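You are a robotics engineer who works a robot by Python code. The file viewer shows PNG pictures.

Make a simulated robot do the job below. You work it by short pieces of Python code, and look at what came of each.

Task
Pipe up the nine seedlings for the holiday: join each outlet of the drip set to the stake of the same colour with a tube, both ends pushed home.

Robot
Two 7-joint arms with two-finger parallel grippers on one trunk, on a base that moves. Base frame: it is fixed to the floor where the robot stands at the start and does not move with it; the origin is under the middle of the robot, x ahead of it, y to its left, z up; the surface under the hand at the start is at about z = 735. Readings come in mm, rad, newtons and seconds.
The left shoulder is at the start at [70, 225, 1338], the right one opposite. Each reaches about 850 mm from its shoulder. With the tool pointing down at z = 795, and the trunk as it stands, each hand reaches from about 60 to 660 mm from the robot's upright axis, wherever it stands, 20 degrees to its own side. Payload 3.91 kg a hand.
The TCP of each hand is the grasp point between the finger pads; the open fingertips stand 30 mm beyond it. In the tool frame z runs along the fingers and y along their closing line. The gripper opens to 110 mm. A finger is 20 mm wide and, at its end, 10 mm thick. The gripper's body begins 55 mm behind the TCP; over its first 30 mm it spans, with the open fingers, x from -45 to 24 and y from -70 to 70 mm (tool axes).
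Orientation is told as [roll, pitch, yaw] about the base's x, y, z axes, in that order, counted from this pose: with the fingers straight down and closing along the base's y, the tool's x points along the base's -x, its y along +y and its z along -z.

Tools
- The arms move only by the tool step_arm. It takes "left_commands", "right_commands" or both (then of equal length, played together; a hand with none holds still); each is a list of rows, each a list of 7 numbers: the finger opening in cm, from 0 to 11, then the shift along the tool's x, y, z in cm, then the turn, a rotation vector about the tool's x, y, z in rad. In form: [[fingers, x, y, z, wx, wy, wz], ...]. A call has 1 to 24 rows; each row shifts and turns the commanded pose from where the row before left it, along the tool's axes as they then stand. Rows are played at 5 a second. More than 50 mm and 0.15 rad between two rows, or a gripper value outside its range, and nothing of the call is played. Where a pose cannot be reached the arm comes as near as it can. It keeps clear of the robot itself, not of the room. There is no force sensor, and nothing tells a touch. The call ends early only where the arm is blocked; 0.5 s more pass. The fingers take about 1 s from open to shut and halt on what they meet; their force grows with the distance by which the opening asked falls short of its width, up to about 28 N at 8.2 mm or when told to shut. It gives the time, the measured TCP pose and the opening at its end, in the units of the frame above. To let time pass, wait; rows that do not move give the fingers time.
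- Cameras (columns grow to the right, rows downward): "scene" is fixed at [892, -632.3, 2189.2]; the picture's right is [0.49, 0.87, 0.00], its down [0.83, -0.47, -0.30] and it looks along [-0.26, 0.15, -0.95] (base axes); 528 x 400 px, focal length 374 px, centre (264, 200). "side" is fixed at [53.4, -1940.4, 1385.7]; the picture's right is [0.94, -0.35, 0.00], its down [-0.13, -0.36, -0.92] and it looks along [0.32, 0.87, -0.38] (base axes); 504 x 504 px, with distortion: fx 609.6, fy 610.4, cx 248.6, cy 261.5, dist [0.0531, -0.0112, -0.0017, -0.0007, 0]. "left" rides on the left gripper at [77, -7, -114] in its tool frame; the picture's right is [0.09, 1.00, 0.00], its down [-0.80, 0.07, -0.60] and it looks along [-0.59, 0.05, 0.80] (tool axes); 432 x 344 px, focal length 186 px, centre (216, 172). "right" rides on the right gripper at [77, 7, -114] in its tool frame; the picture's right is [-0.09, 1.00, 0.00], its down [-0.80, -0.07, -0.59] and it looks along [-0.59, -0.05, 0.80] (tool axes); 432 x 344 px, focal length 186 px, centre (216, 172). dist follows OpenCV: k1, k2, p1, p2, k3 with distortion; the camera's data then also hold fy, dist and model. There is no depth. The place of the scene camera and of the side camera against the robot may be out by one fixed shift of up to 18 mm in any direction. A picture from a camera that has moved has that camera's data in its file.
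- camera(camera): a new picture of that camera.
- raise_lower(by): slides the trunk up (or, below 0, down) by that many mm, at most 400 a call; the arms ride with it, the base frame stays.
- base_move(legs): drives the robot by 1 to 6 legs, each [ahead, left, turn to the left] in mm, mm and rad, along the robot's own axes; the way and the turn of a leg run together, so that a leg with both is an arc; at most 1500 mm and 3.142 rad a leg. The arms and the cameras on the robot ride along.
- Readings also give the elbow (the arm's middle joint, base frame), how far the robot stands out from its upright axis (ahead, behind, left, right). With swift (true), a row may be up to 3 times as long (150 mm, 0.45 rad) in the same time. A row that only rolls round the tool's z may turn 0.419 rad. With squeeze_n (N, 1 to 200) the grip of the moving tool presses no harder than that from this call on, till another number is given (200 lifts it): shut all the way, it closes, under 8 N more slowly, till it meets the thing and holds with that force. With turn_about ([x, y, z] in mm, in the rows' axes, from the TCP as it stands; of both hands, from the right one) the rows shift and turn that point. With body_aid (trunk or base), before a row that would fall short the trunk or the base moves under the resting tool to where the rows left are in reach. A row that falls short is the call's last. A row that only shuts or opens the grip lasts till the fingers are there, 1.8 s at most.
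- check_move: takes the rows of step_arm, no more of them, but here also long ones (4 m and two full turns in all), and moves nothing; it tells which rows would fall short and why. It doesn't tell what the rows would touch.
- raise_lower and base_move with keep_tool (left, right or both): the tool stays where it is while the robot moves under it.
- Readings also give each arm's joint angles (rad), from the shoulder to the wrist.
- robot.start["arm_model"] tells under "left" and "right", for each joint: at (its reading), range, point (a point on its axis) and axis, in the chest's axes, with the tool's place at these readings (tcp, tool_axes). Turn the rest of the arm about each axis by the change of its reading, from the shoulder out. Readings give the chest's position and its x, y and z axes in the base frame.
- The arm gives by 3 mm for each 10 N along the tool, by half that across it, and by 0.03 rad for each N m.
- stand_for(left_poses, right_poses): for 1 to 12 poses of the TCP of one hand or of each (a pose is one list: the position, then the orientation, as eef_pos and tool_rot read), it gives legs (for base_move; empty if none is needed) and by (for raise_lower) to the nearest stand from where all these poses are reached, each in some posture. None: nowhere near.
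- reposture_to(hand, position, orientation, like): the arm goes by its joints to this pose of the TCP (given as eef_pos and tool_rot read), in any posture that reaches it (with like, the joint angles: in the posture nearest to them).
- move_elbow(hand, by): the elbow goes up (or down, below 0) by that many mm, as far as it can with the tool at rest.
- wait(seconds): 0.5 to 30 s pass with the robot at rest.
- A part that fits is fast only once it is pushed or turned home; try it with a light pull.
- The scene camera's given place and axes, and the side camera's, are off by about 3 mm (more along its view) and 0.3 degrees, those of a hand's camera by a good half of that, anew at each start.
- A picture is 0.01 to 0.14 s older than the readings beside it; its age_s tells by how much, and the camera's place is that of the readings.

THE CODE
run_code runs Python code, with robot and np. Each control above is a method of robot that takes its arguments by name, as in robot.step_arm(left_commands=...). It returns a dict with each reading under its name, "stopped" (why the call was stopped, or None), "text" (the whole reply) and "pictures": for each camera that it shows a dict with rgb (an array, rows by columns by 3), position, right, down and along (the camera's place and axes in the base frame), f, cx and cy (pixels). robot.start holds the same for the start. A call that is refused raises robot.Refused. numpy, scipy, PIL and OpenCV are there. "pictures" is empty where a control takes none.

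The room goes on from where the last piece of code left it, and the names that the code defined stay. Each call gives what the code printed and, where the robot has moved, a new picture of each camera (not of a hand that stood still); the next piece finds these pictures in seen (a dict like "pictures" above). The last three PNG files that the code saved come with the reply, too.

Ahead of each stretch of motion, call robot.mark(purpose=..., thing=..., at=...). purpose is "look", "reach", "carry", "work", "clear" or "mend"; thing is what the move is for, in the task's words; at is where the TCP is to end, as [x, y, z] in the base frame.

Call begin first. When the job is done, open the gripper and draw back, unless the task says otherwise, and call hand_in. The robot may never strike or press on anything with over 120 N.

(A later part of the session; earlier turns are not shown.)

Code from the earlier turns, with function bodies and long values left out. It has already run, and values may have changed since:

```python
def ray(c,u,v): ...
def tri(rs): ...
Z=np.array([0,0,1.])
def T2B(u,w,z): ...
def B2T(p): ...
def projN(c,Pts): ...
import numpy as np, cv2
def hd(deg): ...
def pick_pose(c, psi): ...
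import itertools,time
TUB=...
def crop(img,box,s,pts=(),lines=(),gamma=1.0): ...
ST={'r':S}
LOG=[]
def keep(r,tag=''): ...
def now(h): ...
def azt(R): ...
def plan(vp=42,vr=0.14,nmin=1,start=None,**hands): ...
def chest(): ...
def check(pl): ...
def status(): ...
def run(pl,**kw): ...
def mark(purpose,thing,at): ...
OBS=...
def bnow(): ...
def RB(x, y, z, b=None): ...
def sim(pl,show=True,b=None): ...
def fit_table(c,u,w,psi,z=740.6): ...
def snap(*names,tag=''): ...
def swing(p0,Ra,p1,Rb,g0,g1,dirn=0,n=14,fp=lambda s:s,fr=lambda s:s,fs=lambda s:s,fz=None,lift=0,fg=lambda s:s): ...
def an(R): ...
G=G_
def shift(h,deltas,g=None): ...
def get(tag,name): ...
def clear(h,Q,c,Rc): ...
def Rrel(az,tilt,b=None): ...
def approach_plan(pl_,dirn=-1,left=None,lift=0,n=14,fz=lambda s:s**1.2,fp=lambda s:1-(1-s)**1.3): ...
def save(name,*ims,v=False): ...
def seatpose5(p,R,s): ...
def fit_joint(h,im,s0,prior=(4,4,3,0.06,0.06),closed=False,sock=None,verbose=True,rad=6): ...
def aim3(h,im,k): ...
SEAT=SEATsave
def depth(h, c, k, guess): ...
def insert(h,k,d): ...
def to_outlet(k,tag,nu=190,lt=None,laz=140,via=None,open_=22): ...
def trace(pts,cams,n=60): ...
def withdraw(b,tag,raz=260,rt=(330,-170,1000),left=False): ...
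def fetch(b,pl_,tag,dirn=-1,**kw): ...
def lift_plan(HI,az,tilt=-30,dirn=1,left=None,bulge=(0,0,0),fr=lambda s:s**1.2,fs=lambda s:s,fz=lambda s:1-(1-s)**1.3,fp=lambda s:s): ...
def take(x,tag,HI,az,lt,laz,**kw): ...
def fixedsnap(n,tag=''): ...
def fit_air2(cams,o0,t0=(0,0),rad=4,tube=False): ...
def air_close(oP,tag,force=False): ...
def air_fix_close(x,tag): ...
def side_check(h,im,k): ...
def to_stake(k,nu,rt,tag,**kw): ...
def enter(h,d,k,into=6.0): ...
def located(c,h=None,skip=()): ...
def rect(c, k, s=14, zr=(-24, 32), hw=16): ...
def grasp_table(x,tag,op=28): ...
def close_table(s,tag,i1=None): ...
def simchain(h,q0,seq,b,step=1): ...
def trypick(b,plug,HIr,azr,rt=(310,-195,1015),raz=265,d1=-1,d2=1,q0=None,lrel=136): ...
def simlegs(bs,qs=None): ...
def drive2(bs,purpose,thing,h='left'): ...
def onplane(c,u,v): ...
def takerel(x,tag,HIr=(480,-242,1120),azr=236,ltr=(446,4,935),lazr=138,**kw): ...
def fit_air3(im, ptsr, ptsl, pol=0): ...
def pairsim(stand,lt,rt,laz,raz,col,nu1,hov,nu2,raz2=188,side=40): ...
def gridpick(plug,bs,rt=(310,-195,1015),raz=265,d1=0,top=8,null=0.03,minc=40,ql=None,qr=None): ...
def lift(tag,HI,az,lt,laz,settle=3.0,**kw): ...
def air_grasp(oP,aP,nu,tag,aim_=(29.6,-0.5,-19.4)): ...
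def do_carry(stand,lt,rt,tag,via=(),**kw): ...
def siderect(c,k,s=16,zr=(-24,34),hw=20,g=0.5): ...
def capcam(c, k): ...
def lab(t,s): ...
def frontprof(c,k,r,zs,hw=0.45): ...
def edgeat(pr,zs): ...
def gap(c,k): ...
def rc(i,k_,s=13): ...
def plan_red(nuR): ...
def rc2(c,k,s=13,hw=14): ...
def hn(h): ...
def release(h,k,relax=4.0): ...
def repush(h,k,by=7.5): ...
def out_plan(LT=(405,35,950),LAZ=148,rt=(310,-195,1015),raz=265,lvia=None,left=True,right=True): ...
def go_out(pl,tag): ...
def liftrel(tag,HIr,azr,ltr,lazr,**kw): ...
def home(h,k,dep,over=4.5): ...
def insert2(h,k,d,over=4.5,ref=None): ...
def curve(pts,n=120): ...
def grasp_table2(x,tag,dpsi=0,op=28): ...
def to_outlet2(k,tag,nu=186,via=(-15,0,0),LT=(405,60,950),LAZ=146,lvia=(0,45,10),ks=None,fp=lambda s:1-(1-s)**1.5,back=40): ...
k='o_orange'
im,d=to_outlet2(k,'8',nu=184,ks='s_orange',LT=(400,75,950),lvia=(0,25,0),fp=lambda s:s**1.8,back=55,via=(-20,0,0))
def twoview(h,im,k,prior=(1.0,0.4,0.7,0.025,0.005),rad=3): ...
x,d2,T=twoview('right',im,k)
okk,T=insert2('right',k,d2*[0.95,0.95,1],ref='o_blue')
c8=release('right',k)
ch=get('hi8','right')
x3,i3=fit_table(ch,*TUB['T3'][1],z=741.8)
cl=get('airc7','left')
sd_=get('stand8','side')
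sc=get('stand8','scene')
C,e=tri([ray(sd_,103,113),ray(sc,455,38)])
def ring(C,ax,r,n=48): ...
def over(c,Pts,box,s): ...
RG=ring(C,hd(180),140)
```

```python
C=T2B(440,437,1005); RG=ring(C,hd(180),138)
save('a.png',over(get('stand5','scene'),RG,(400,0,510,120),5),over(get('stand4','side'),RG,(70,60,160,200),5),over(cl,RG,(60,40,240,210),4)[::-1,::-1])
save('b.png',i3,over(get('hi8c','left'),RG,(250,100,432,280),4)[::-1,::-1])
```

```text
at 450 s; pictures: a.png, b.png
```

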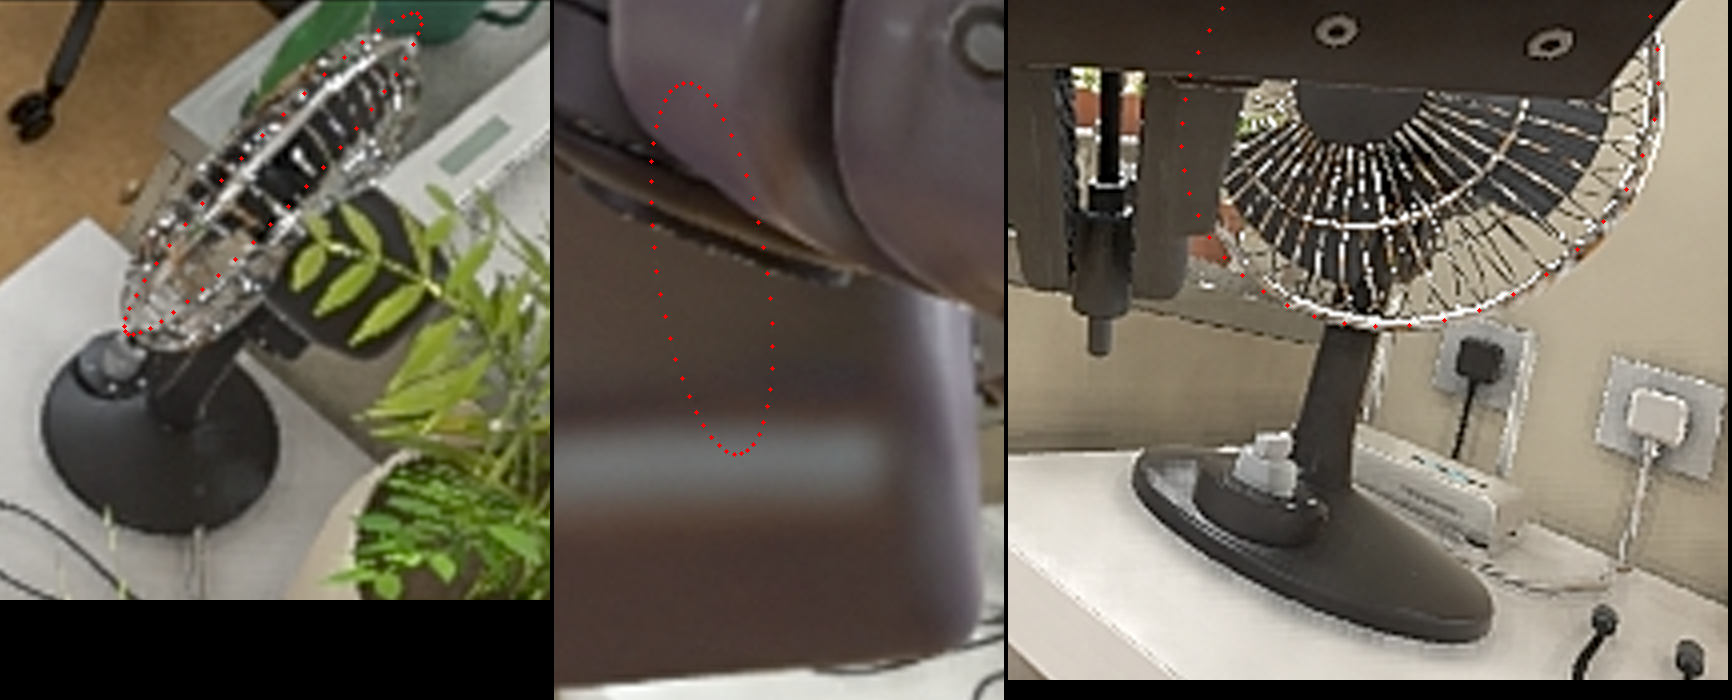

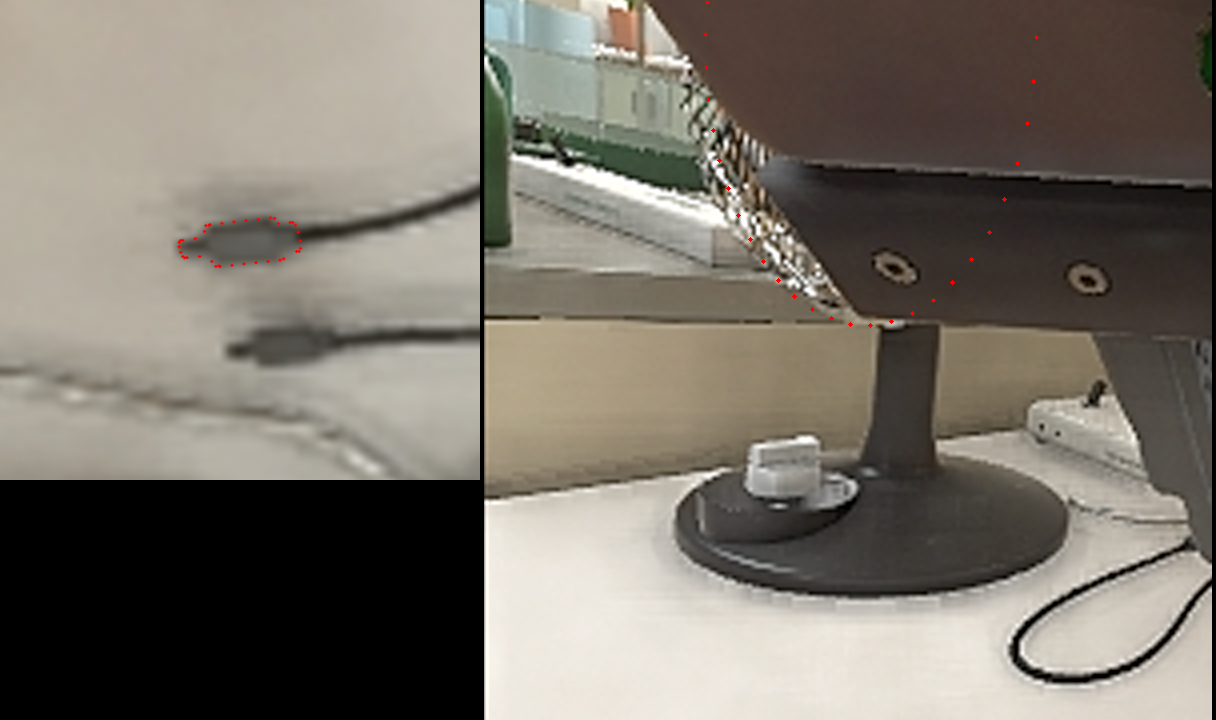

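```python
del OBS['fan']
OBS['fanA']=((385,500),(299,575),(965,1045)); OBS['fanB']=((385,500),(305,570),(925,1085)); OBS['fanC']=((385,560),(325,550),(890,1120)); OBS['fanD']=((385,600),(360,515),(867,1145))
OBS['fanbase']=((385,600),(318,535),(735,772))
TUB['T3']=(TUB['T3'][0],(621.0,248.0,4))
QL={}
for nm,(LT,LAZ) in dict(a=((400,75,950),146),b=((380,0,950),150),c=((330,60,900),150),d=((300,130,900),150)).items():
    L,t=simchain('left',ST['r']['left_joint angles'],swing(*now('left'),RB(*LT),Rrel(LAZ,-45),0,0,n=10),bnow()); QL[nm]=L[-1]; print(nm,t)
bs=list(itertools.product((-30,0),np.arange(-260,-19,40),(20,30,40,50,60,70),(1340,1280,1220)))
for nm in ('a','b'):
    print(nm); gridpick((621,248,12),bs,d1=-1,top=10,minc=0,ql=QL[nm])
```

```text
a err 0.0 marg 0.34 camgap 115 q [-0.33  0.5  -0.39  2.18 -0.35 -0.82  0.45] near {}
b err 0.0 marg 0.34 camgap 113 q [-0.19  0.43 -0.84  2.13  0.29 -0.93  0.14] near {'bluearch': 69}
c err 0.0 marg 0.33 camgap 116 q [-0.52  0.52 -0.62  2.16  0.18 -0.67  0.12] near {}
d err 0.0 marg 0.27 camgap 117 q [-0.8   0.62 -0.32  2.24 -0.01 -0.51  0.23] near {}
a
  [ -30. -220.   70. 1220.] marg 0.26 end 0.77 [ 1.04  0.59 -1.47  0.81 -0.68 -0.87 -0.64] {'fanbase': 26, 'leaves': 88, 'router': 52, 'fanA': 43, 'fanB': 32, 'fanC': 29, 'fanD': 53} {}
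  [ -30. -180.   60. 1220.] marg 0.26 end 0.77 [ 1.05  0.45 -1.47  0.8  -0.62 -0.9  -0.76] {'fanbase': 26, 'router': 52, 'fanA': 43, 'fanB': 34, 'fanC': 29, 'fanD': 53} {}
  [   0. -220.   70. 1280.] marg 0.26 end 0.61 [ 0.93  0.46 -1.43  0.65 -0.49 -0.86 -0.75] {'fanbase': 26, 'leaves': 36, 'router': 52, 'fanA': 41, 'fanB': 26, 'fanC': 27, 'fanD': 53} {}
  [   0. -220.   60. 1220.] marg 0.26 end 0.59 [ 1.06  0.28 -1.44  0.62 -0.59 -0.91 -0.81] {'fanbase': 26, 'leaves': 73, 'router': 52, 'fanA': 43, 'fanB': 38, 'fanC': 30, 'fanD': 53} {}
  [   0. -260.   70. 1220.] marg 0.26 end 0.59 [ 1.06  0.42 -1.44  0.62 -0.66 -0.87 -0.69] {'fanbase': 26, 'leaves': 65, 'router': 52, 'fanA': 43, 'fanB': 35, 'fanC': 30, 'fanD': 53} {}
  [ -30. -220.   70. 1280.] marg 0.26 end 0.48 [ 0.93  0.43 -1.4   0.51 -0.43 -0.79 -0.86] {'fanbase': 26, 'leaves': 63, 'router': 52, 'fanA': 41, 'fanB': 26, 'fanC': 27, 'fanD': 53} {}
  [ -30. -260.   70. 1220.] marg 0.26 end 0.46 [ 1.06  0.4  -1.4   0.5  -0.58 -0.81 -0.83] {'fanbase': 26, 'leaves': 88, 'router': 52, 'fanA': 43, 'fanB': 35, 'fanC': 30, 'fanD': 53} {}
  [ -30. -180.   60. 1280.] marg 0.26 end 0.46 [ 0.94  0.28 -1.41  0.5  -0.36 -0.8  -0.99] {'fanbase': 26, 'leaves': 71, 'router': 52, 'fanA': 43, 'fanB': 28, 'fanC': 27, 'fanD': 53} {}
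  [ -30. -220.   60. 1220.] marg 0.26 end 0.45 [ 1.06  0.25 -1.4   0.49 -0.51 -0.84 -0.94] {'fanbase': 26, 'router': 52, 'fanA': 43, 'fanB': 37, 'fanC': 30, 'fanD': 53} {}
  [ -30. -180.   50. 1220.] marg 0.26 end 0.42 [ 1.05  0.1  -1.4   0.45 -0.42 -0.84 -1.08] {'fanbase': 26, 'router': 52, 'fanA': 43, 'fanB': 39, 'fanC': 31, 'fanD': 53} {}
b
  [ -30. -220.   70. 1220.] marg 0.26 end 0.77 [ 1.04  0.59 -1.47  0.81 -0.68 -0.87 -0.64] {'fanbase': 26, 'leaves': 88, 'router': 52, 'fanA': 43, 'fanB': 32, 'fanC': 29, 'fanD': 53} {}
  [ -30. -180.   60. 1220.] marg 0.26 end 0.77 [ 1.05  0.45 -1.47  0.8  -0.62 -0.9  -0.76] {'fanbase': 26, 'router': 52, 'fanA': 43, 'fanB': 34, 'fanC': 29, 'fanD': 53} {}
  [   0. -220.   70. 1280.] marg 0.26 end 0.61 [ 0.93  0.46 -1.43  0.65 -0.49 -0.86 -0.75] {'fanbase': 26, 'leaves': 36, 'router': 52, 'fanA': 41, 'fanB': 26, 'fanC': 27, 'fanD': 53} {}
  [   0. -220.   60. 1220.] marg 0.26 end 0.59 [ 1.06  0.28 -1.44  0.62 -0.59 -0.91 -0.81] {'fanbase': 26, 'leaves': 73, 'router': 52, 'fanA': 43, 'fanB': 38, 'fanC': 30, 'fanD': 53} {}
  [   0. -260.   70. 1220.] marg 0.26 end 0.59 [ 1.06  0.42 -1.44  0.62 -0.66 -0.87 -0.69] {'fanbase': 26, 'leaves': 65, 'router': 52, 'fanA': 43, 'fanB': 35, 'fanC': 30, 'fanD': 53} {}
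  [ -30. -220.   70. 1280.] marg 0.26 end 0.48 [ 0.93  0.43 -1.4   0.51 -0.43 -0.79 -0.86] {'fanbase': 26, 'leaves': 63, 'router': 52, 'fanA': 41, 'fanB': 26, 'fanC': 27, 'fanD': 53} {}
  [ -30. -260.   70. 1220.] marg 0.26 end 0.46 [ 1.06  0.4  -1.4   0.5  -0.58 -0.81 -0.83] {'fanbase': 26, 'leaves': 88, 'router': 52, 'fanA': 43, 'fanB': 35, 'fanC': 30, 'fanD': 53} {}
  [ -30. -180.   60. 1280.] marg 0.26 end 0.46 [ 0.94  0.28 -1.41  0.5  -0.36 -0.8  -0.99] {'fanbase': 26, 'leaves': 71, 'router': 52, 'fanA': 43, 'fanB': 28, 'fanC': 27, 'fanD': 53} {}
  [ -30. -220.   60. 1220.] marg 0.26 end 0.45 [ 1.06  0.25 -1.4   0.49 -0.51 -0.84 -0.94] {'fanbase': 26, 'router': 52, 'fanA': 43, 'fanB': 37, 'fanC': 30, 'fanD': 53} {}
  [ -30. -180.   50. 1220.] marg 0.26 end 0.42 [ 1.05  0.1  -1.4   0.45 -0.42 -0.84 -1.08] {'fanbase': 26, 'router': 52, 'fanA': 43, 'fanB': 39, 'fanC': 31, 'fanD': 53} {}
at 450 s; pictures: none, as the robot has not moved
```

```python
bs=list(itertools.product((0,10),np.arange(-220,-19,20),(45,52,60,67,75,82),(1340,)))
gridpick((621,248,12),bs,d1=-1,top=12,minc=0,ql=QL['b'])
```

```text
[  10. -200.   82. 1340.] marg 0.25 end 0.72 [ 0.75  0.69 -1.46  0.75 -0.45 -0.82 -0.54] {'fanbase': 26, 'leaves': 17, 'router': 52, 'fanA': 20, 'fanB': 14, 'fanC': 23, 'fanD': 53} {}
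  [   0. -140.   67. 1340.] marg 0.25 end 0.71 [ 0.8   0.51 -1.51  0.74 -0.33 -0.85 -0.75] {'fanbase': 26, 'leaves': 28, 'router': 52, 'fanA': 25, 'fanB': 17, 'fanC': 24, 'fanD': 53} {}
  [  10. -180.   75. 1340.] marg 0.25 end 0.69 [ 0.78  0.58 -1.48  0.72 -0.4  -0.84 -0.64] {'fanbase': 26, 'leaves': 15, 'router': 52, 'fanA': 23, 'fanB': 16, 'fanC': 24, 'fanD': 53} {}
  [   0. -200.   82. 1340.] marg 0.25 end 0.69 [ 0.75  0.69 -1.45  0.72 -0.43 -0.8  -0.57] {'fanbase': 26, 'leaves': 27, 'router': 52, 'fanA': 20, 'fanB': 13, 'fanC': 23, 'fanD': 53} {}
  [   0. -180.   75. 1340.] marg 0.25 end 0.65 [ 0.78  0.57 -1.47  0.69 -0.39 -0.82 -0.67] {'fanbase': 26, 'leaves': 25, 'router': 52, 'fanA': 23, 'fanB': 16, 'fanC': 24, 'fanD': 53} {}
  [  10. -160.   67. 1340.] marg 0.25 end 0.61 [ 0.81  0.43 -1.49  0.65 -0.33 -0.85 -0.78] {'fanbase': 26, 'leaves': 18, 'router': 52, 'fanA': 27, 'fanB': 19, 'fanC': 24, 'fanD': 53} {}
  [  10. -220.   82. 1340.] marg 0.25 end 0.59 [ 0.77  0.61 -1.43  0.62 -0.43 -0.79 -0.61] {'fanbase': 26, 'leaves': 17, 'router': 52, 'fanA': 23, 'fanB': 15, 'fanC': 24, 'fanD': 53} {}
  [   0. -160.   67. 1340.] marg 0.25 end 0.57 [ 0.81  0.42 -1.48  0.61 -0.32 -0.82 -0.81] {'fanbase': 26, 'leaves': 28, 'router': 52, 'fanA': 27, 'fanB': 19, 'fanC': 24, 'fanD': 53} {}
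  [  10. -200.   75. 1340.] marg 0.25 end 0.55 [ 0.8   0.49 -1.44  0.59 -0.37 -0.81 -0.72] {'fanbase': 26, 'leaves': 15, 'router': 52, 'fanA': 26, 'fanB': 18, 'fanC': 24, 'fanD': 53} {}
  [   0. -220.   82. 1340.] marg 0.25 end 0.55 [ 0.77  0.6  -1.42  0.58 -0.41 -0.76 -0.64] {'fanbase': 26, 'leaves': 27, 'router': 52, 'fanA': 23, 'fanB': 15, 'fanC': 24, 'fanD': 53} {}
  [  10. -140.   60. 1340.] marg 0.25 end 0.54 [ 0.82  0.31 -1.49  0.58 -0.26 -0.83 -0.91] {'pot': 88, 'fanbase': 26, 'leaves': 24, 'router': 52, 'fanA': 30, 'fanB': 22, 'fanC': 25, 'fanD': 53} {}
  [   0. -200.   75. 1340.] marg 0.25 end 0.51 [ 0.79  0.48 -1.42  0.54 -0.35 -0.78 -0.76] {'fanbase': 26, 'leaves': 25, 'router': 52, 'fanA': 25, 'fanB': 17, 'fanC': 24, 'fanD': 53} {}
at 450 s; pictures: none, as the robot has not moved
```

```python
OBS['bluearch']=((300,570),(-1140,-1050),(880,1020))
pl,q,g_=out_plan(left=False)
B9=np.array([-15,-185,62,bnow()[3]])
simlegs([(-110,-570,14),B9],q)
im=go_out(pl,'8')
```

```text
right 12 rows; err 0.0 margin 0.12 camgap 147 q [ 1.14  1.58 -1.62  2.3  -0.73  0.22  0.72] near {'set': 16, 'tubes': 29, 'bluearch': 21}
arm gap 92
every row is in reach
legs [[-4.0, 329.14, 0.54], [321.2, 252.21, 0.84]] u -110 -7 {'left': {}, 'right': {'leaves': 71, 'tubes': 87, 'bluearch': 54}}
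right off [ 0.59  1.28 -2.1 ] rot 0.003
at 453 s; pictures: scene, right, side, a.png, b.png
```

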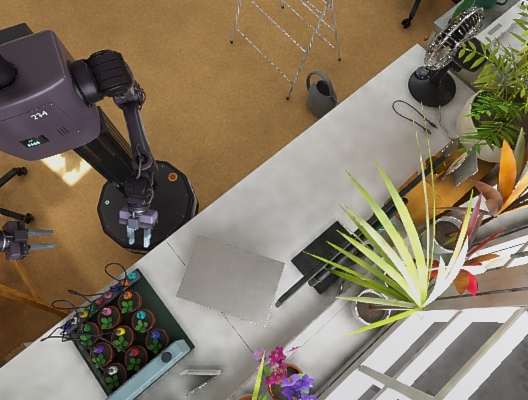

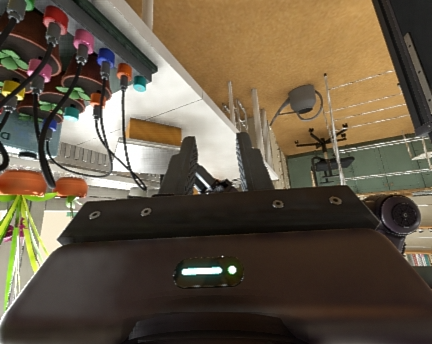

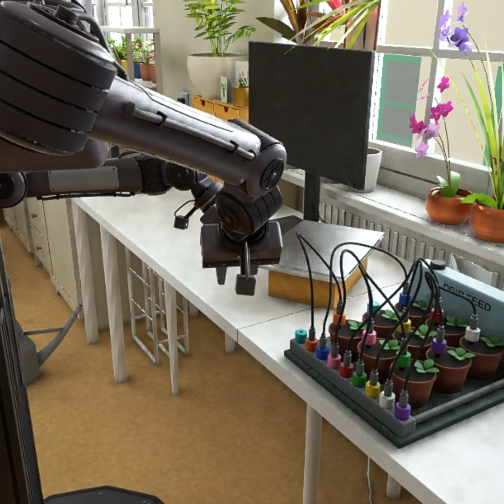

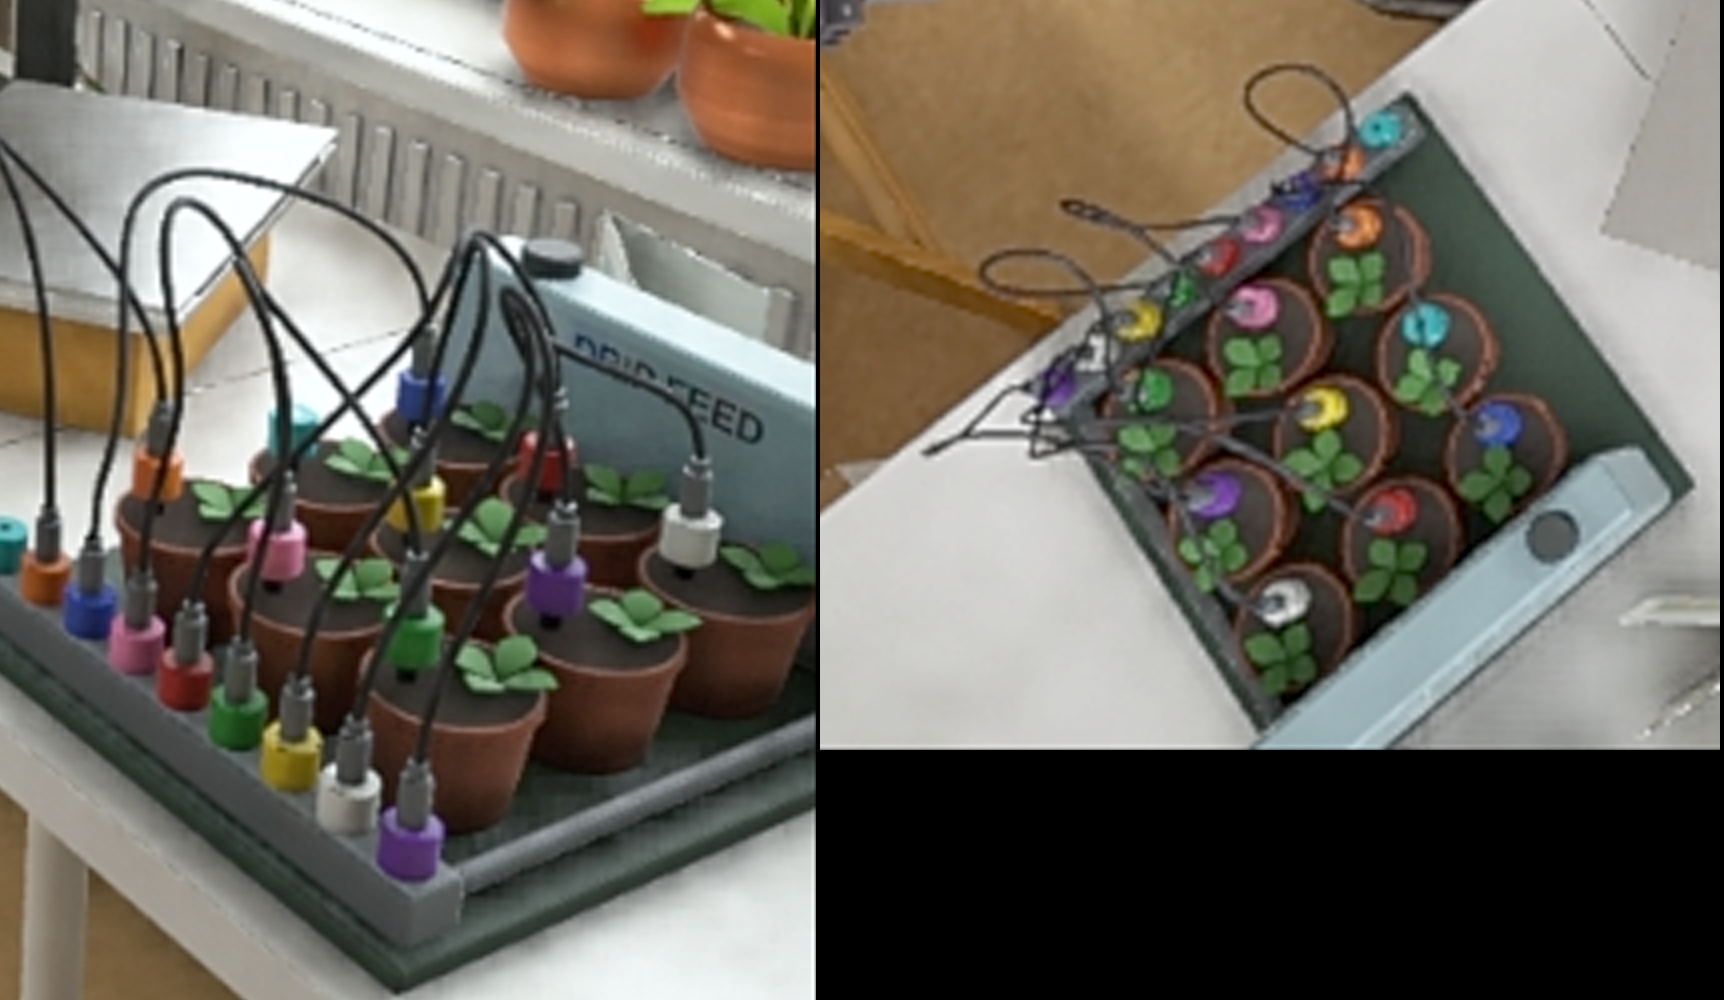

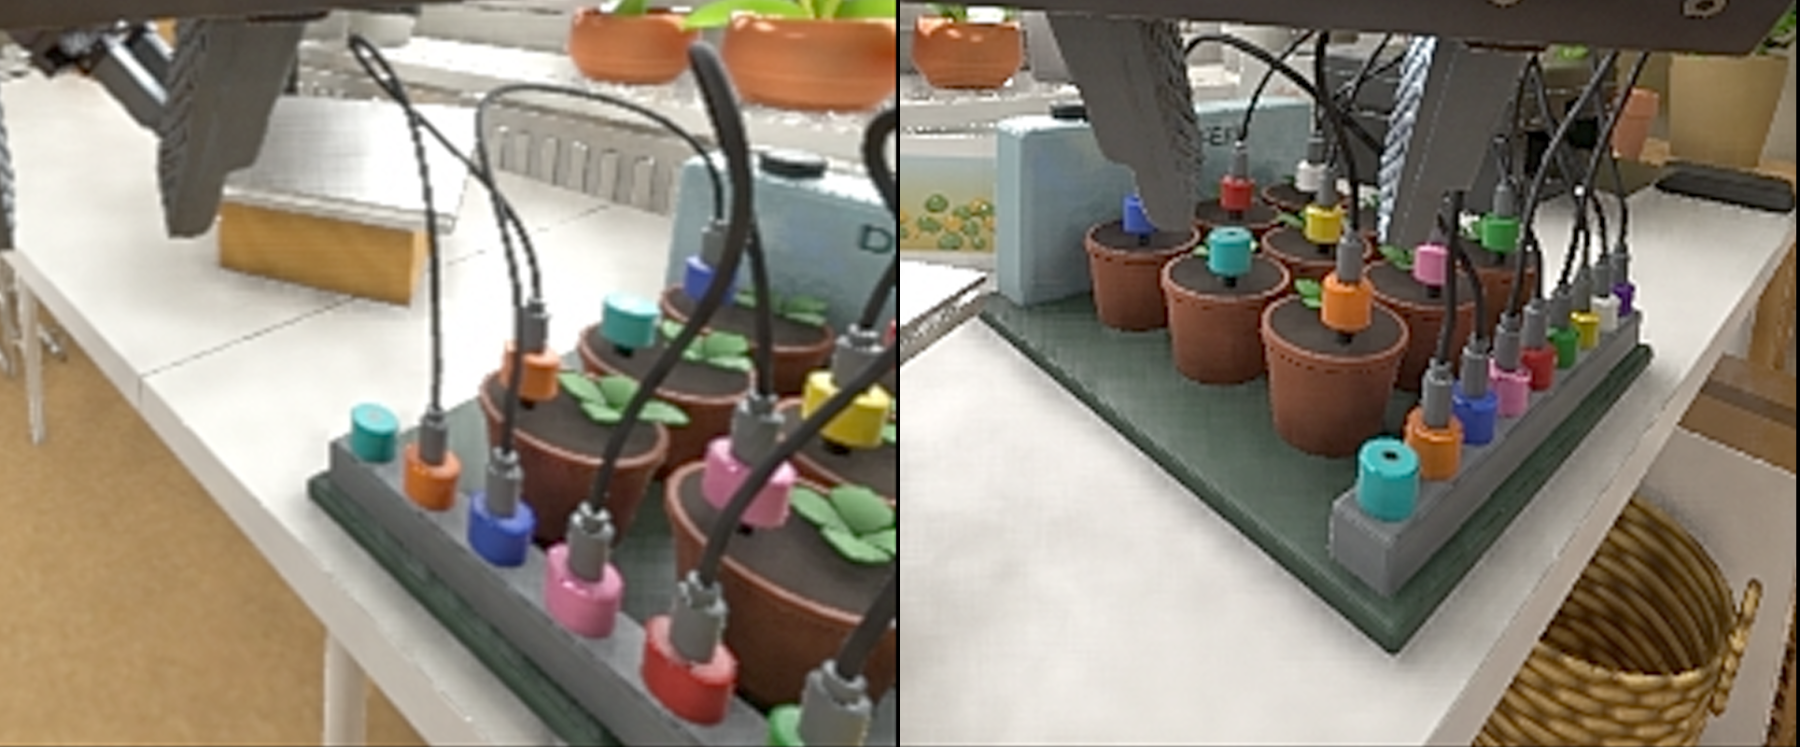

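```python
P_,e=tri([ray(im['side'],299,234),ray(im['scene'],112,263.6)]); print('orange apex',B2T(P_),e)
drive2([(-110,-570,14),B9],'reach','tube','right')
mark('reach','tube',now('right')[0]-Z*100); r=keep(robot.raise_lower(by=-100)); print(r['stopped']); status()
pl,pre=approach_plan((621,248,12),dirn=-1,fz=lambda s:s**1.3,fp=lambda s:s**1.15); o_=sim(pl); r=check(pl)
L=np.array(o_['right']); cl_=clear('right',L,*chest()); print({k_:cl_[k_].round().astype(int).tolist() for k_ in ('fanA','fanB','fanC','fanbase','chest')})
```

```text
orange apex [  326.34 -1046.77   999.24] [np.float64(0.0988910055517193), np.float64(0.0988910055516284)]
legs [[-2.05, 330.46, 0.54], [321.2, 252.21, 0.84]] u -110 -7 {'left': {}, 'right': {'leaves': 72, 'tubes': 91, 'bluearch': 57}}
None
left [107.58 206.43 950.1 ] az,tilt [-152.13  -45.04] w 42.8 q [-0.52 -0.03 -0.11  2.18 -0.49 -0.9  -0.02] elb [-233.66 -131.16 1069.  ]
right [ 301.03   -0.14 1014.7 ] az,tilt [-33.19 -39.94] w 32.7 q [ 1.45  1.59 -1.94  2.32 -0.73  0.2   0.71] elb [ 485.95 -358.41 1329.6 ]
base [ -12.89 -180.68] 62.1 chest [ -12.13 -178.79 1337.7 ] t 458.2
None
left [109.54 207.09 850.2 ] az,tilt [-152.28  -45.15] w 42.8 q [-0.52 -0.02 -0.11  2.18 -0.49 -0.9  -0.02] elb [-231.26 -129.16  968.2 ]
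right [301.34   0.41 914.4 ] az,tilt [-33.19 -39.94] w 32.7 q [ 1.44  1.59 -1.93  2.32 -0.73  0.2   0.72] elb [ 485.57 -357.73 1231.1 ]
base [ -12.91 -180.78] 62.1 chest [ -12.43 -179.85 1239.4 ] t 460.0
right 13 rows; err 0.0 margin 0.22 camgap 123 q [ 1.21  0.45 -1.79  0.88 -0.84 -0.78 -0.34] near {'table': 72, 'fanbase': 49, 'leaves': 73, 'router': 58, 'fanA': 44, 'fanB': 40, 'fanC': 33, 'fanD': 54}
arm gap 210
every row is in reach
{'fanA': [243, 227, 208, 188, 167, 144, 122, 101, 84, 73, 72, 52, 44], 'fanB': [249, 233, 214, 194, 173, 150, 127, 103, 79, 58, 46, 47, 41], 'fanC': [269, 253, 234, 214, 193, 170, 147, 123, 99, 74, 50, 36, 33], 'fanbase': [330, 309, 287, 264, 241, 218, 194, 170, 145, 119, 90, 63, 50], 'chest': [251, 247, 241, 233, 222, 209, 197, 185, 175, 164, 154, 132, 122]}
at 460 s; pictures: scene, right, left, side
```

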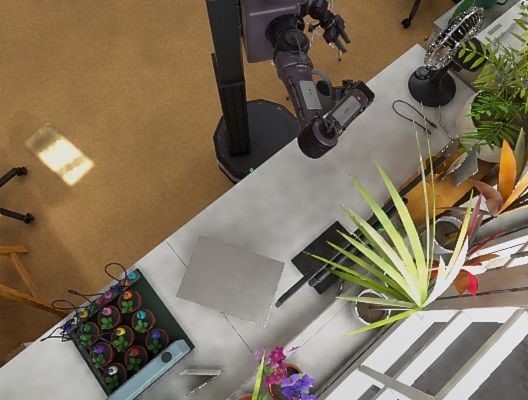

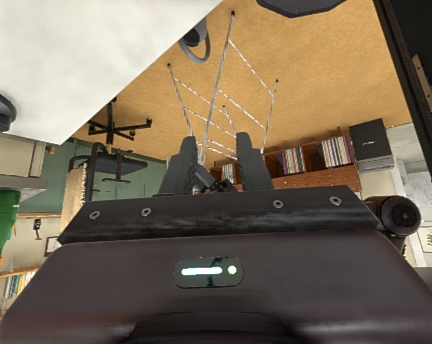

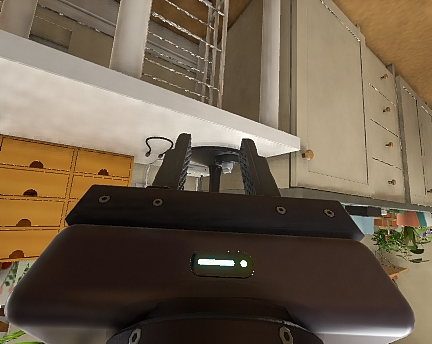

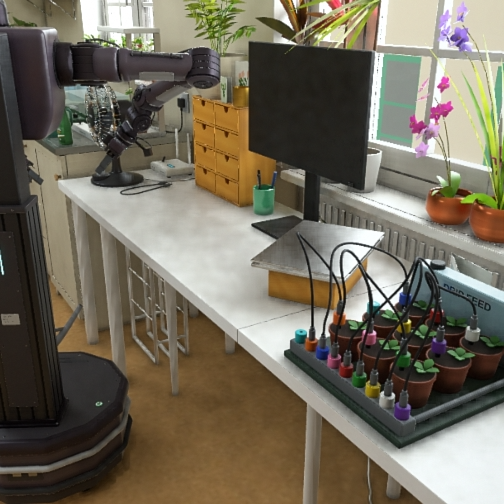

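```python
import inspect
print(pre, TUB['T3'])
status()
```

```text
[538.93 346.24 794.5 ] ((np.float64(618.5958308947215), np.float64(288.71706353987906), 5), (621.0, 248.0, 4))
left [109.54 207.09 850.2 ] az,tilt [-152.28  -45.15] w 42.8 q [-0.52 -0.02 -0.11  2.18 -0.49 -0.9  -0.02] elb [-231.26 -129.16  968.2 ]
right [301.34   0.41 914.4 ] az,tilt [-33.19 -39.94] w 32.7 q [ 1.44  1.59 -1.93  2.32 -0.73  0.2   0.72] elb [ 485.57 -357.73 1231.1 ]
base [ -12.91 -180.78] 62.1 chest [ -12.43 -179.85 1239.4 ] t 460.0
at 460 s; pictures: none, as the robot has not moved
```

```python
import linecache
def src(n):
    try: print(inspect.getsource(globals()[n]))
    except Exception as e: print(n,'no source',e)
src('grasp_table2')
mark('reach','tube',pre); run(pl)
im=snap('right','left',tag='pre9'); x,i1=fit_table(im['right'],*TUB['T3'][1],z=741.8)
print(x); status()
```

```text
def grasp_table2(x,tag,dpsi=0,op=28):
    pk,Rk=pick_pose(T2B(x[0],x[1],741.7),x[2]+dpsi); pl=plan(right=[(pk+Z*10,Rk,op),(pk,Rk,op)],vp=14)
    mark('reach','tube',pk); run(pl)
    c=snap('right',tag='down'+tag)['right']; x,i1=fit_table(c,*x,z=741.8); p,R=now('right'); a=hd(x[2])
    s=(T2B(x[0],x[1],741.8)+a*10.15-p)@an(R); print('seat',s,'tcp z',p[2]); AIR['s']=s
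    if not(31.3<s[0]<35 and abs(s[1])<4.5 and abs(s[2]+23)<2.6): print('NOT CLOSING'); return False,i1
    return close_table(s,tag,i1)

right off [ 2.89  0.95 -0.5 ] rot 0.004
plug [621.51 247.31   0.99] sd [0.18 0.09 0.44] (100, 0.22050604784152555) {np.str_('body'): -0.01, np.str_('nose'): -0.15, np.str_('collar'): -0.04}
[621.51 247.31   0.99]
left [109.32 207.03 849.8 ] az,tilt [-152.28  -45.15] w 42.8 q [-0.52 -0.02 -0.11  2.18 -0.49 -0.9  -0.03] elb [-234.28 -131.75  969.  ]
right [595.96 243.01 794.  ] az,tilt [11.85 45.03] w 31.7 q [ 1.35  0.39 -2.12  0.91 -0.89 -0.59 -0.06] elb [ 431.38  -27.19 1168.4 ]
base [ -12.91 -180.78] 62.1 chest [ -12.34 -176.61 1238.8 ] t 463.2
at 463 s; pictures: scene, right, side
```

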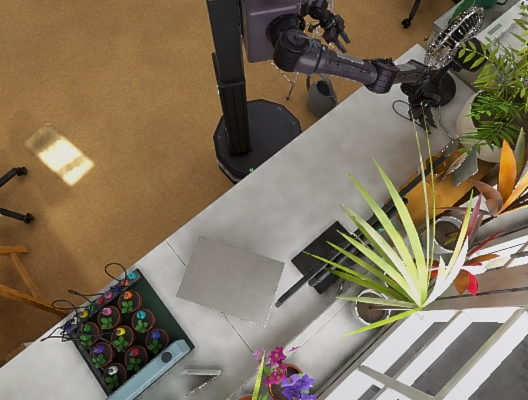

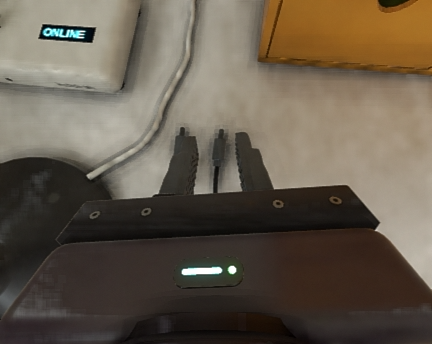

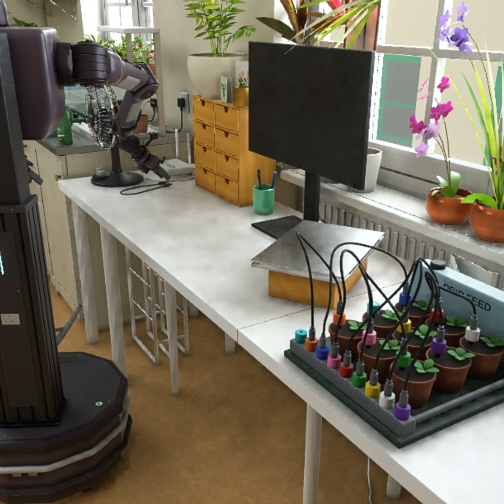

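```python
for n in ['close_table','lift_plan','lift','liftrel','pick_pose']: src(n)
from PIL import Image
c=im['right']
Image.fromarray(c['rgb'][90:230,130:310]).resize((1080,840),Image.LANCZOS).save('a.png')
```

```text
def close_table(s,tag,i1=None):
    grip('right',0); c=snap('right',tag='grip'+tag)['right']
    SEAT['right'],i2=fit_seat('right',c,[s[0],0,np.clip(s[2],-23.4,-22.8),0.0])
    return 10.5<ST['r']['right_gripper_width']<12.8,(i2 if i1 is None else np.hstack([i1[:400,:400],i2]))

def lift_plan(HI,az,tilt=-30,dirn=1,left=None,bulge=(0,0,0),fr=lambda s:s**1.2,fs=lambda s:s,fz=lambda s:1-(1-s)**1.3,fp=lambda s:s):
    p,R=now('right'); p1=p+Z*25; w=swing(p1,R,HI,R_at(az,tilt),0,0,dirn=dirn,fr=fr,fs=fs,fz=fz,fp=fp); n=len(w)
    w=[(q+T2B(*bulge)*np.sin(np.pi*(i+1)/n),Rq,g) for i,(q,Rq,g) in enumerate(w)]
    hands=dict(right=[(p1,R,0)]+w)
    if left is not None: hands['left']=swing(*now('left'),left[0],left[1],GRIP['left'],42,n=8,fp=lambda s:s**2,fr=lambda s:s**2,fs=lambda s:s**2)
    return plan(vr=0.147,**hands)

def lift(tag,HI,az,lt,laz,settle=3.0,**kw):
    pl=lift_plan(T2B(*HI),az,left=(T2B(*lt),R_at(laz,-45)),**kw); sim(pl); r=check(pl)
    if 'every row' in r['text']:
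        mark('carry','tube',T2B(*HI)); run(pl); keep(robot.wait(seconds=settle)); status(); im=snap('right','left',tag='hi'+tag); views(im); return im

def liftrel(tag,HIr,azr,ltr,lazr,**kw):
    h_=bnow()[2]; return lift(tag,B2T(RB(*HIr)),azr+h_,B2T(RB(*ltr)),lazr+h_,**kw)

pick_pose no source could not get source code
at 463 s; pictures: a.png
```

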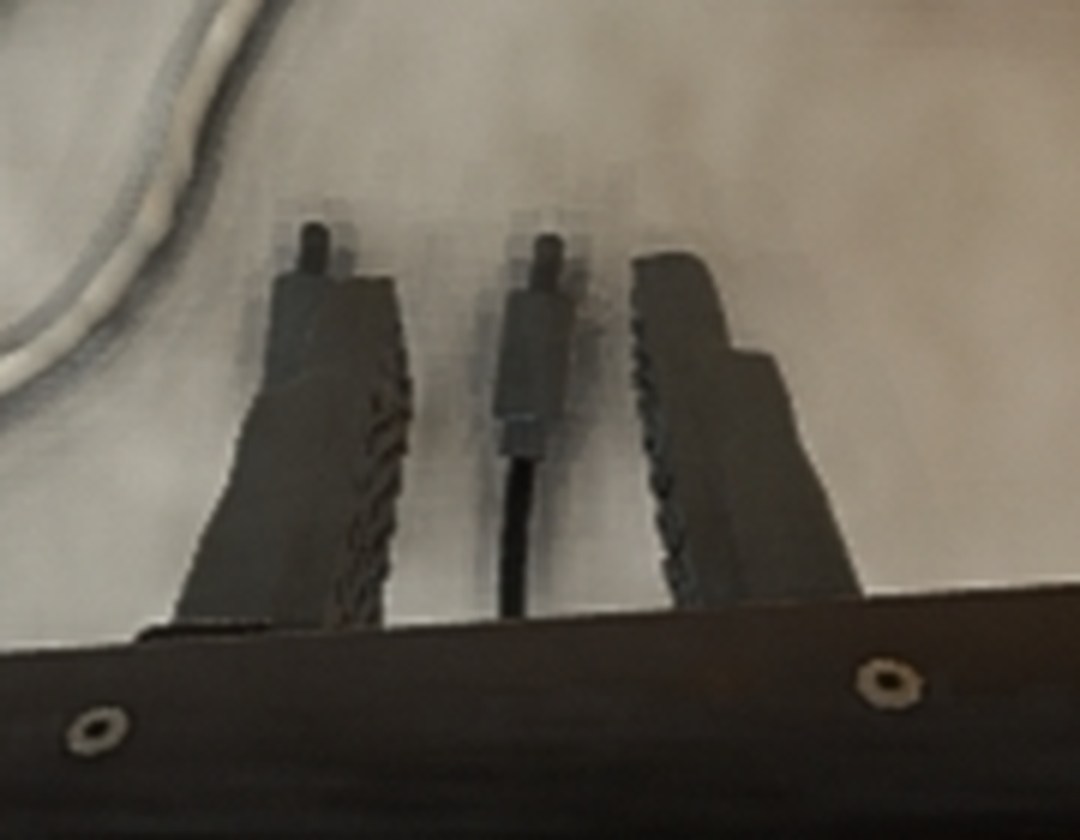

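```python
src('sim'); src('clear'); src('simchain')
print(OBS if isinstance(OBS,list) and len(str(OBS))<3000 else type(OBS))
for dpsi in (4,7,11):
    pk,Rk=pick_pose(T2B(x[0],x[1],741.7),x[2]+dpsi); pl=plan(right=[(pk+Z*10,Rk,28),(pk,Rk,28)],vp=14)
    print(dpsi); sim(pl); print(check(pl)['text'][:150])
```

```text
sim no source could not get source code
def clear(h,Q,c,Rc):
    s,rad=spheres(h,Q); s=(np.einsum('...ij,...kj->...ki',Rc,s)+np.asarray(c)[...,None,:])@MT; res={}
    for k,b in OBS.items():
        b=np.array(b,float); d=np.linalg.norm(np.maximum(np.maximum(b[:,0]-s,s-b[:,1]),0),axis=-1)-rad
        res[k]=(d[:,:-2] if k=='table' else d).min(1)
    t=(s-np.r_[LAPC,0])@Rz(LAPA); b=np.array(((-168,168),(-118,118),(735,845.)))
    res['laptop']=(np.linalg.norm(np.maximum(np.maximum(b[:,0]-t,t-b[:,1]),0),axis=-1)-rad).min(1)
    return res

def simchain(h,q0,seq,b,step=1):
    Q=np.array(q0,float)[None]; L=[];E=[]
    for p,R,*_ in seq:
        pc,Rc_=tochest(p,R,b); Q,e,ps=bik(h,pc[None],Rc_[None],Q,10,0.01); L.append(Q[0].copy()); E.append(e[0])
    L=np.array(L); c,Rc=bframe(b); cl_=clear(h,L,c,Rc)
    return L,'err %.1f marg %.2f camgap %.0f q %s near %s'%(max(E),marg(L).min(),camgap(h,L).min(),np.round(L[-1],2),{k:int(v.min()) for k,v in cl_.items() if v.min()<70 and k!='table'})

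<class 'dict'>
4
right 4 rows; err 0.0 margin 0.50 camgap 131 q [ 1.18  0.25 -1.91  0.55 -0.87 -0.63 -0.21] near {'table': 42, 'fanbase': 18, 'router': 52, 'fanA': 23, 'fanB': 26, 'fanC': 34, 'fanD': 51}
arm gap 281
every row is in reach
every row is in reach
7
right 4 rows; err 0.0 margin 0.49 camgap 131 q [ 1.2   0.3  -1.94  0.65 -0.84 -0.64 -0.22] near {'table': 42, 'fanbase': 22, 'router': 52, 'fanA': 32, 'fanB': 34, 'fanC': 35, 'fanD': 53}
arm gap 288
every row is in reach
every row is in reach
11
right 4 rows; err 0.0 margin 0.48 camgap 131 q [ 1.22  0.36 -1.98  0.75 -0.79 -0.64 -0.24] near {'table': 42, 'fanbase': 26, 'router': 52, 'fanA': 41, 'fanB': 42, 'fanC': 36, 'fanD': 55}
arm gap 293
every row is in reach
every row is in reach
at 463 s; pictures: scene, side
```

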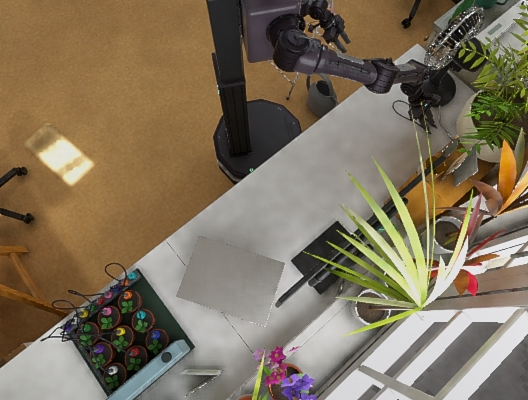

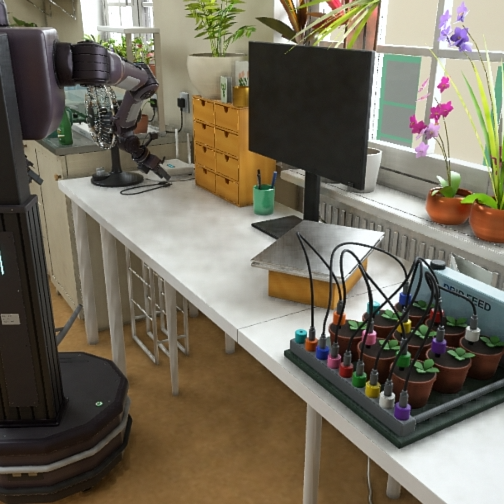

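```python
good_,t=grasp_table2(x,'9',dpsi=7)
print(good_,SEAT); Image.fromarray(t).save('a.png'); status()
```

```text
right off [-2.16 -1.46  1.6 ] rot 0.004
plug [622.13 246.94   1.71] sd [0.19 0.09 0.42] (100, 0.2822693821962305) {np.str_('body'): 0.1, np.str_('nose'): -0.21, np.str_('collar'): 0.01}
seat [ 35.55   0.33 -24.49] tcp z 766.3
NOT CLOSING
False {'left': array([ 31.66,  -0.03, -17.6 ,   0.01]), 'right': array([ 32.61,  -0.64, -24.36,   0.02])}
left [109.37 207.32 849.8 ] az,tilt [-152.28  -45.15] w 42.8 q [-0.52 -0.02 -0.11  2.18 -0.49 -0.9  -0.03] elb [-234.28 -131.75  969.  ]
right [597.03 242.71 766.3 ] az,tilt [ 7.99 44.98] w 28.9 q [ 1.25  0.29 -2.09  0.7  -0.88 -0.56 -0.07] elb [ 407.8   -13.96 1138.7 ]
base [ -12.89 -180.68] 62.1 chest [ -12.48 -176.28 1238.8 ] t 464.5
at 464 s; pictures: scene, right, side, a.png
```

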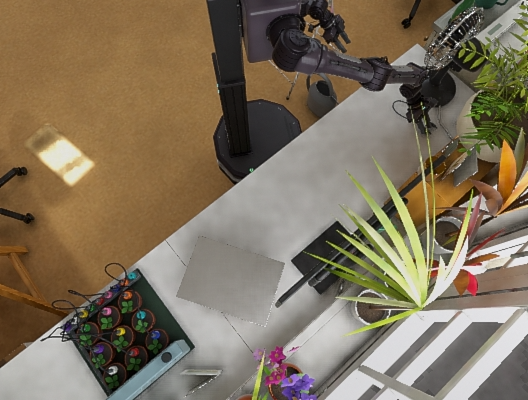

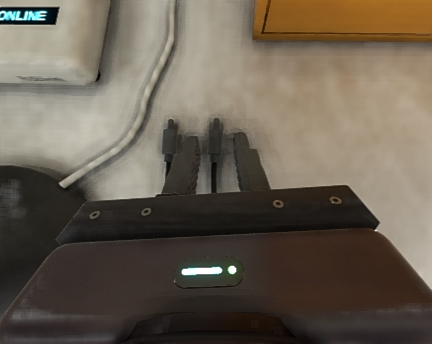

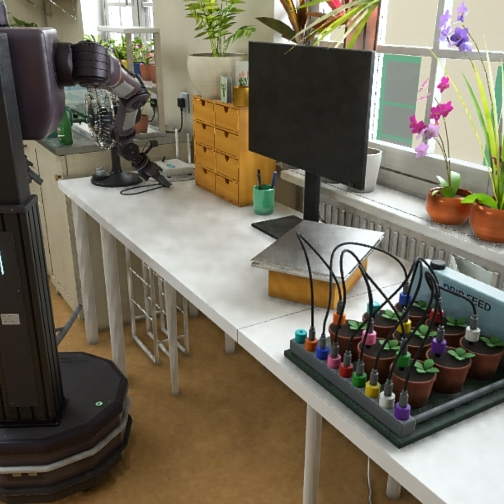

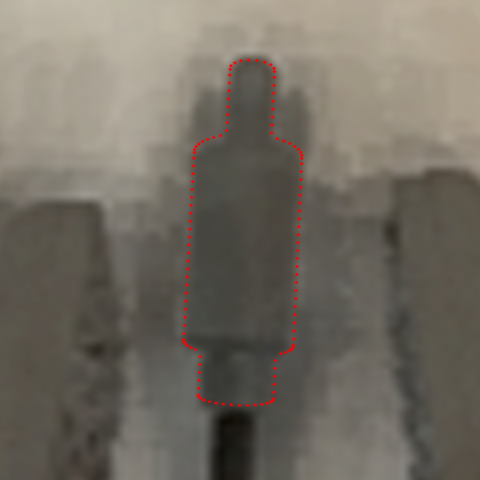

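```python
p,R=now('right'); F=an(R); mv=F@np.array([2.6,0.2,-1.3]); print(mv)
mark('reach','tube',p+mv); run(shift('right',[mv]))
c=snap('right',tag='down9b')['right']; x,i1=fit_table(c,622.1,246.9,1.7,z=741.8); p,R=now('right'); a=hd(x[2])
s=(T2B(x[0],x[1],741.8)+a*10.15-p)@an(R); print('seat',s,'tcp z',p[2])
if 31.3<s[0]<35 and abs(s[1])<4.5 and abs(s[2]+23)<2.6:
    good_,t=close_table(s,'9',i1); print(good_,SEAT); Image.fromarray(t).save('a.png')
status()
```

```text
[ 2.53  0.63 -1.3 ]
right off [ 0.57 -0.04 -0.1 ] rot 0.000
plug [622.89 246.77   1.42] sd [0.19 0.1  0.45] (94, 0.2782571548126894) {np.str_('body'): 0.16, np.str_('nose'): -0.17, np.str_('collar'): 0.15}
seat [ 33.11   0.34 -23.09] tcp z 764.9
right width 11.9 None
right seat a,y,n [ 32.12   0.09 -23.07] lean 0.7 sd [0.27 0.14 0.3 ] (39, 0.3153103126118126)
True {'left': array([ 31.66,  -0.03, -17.6 ,   0.01]), 'right': array([ 32.12,   0.09, -23.07,   0.01])}
left [109.39 207.42 849.7 ] az,tilt [-152.28  -45.15] w 42.8 q [-0.52 -0.02 -0.11  2.18 -0.49 -0.9  -0.03] elb [-234.28 -131.75  969.  ]
right [600.85 242.51 764.8 ] az,tilt [ 8.05 44.92] w 11.9 q [ 1.25  0.28 -2.09  0.69 -0.87 -0.55 -0.08] elb [ 408.46  -16.42 1133.4 ]
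base [ -12.89 -180.68] 62.1 chest [ -12.46 -176.18 1238.8 ] t 466.7
at 467 s; pictures: scene, right, side, a.png
```

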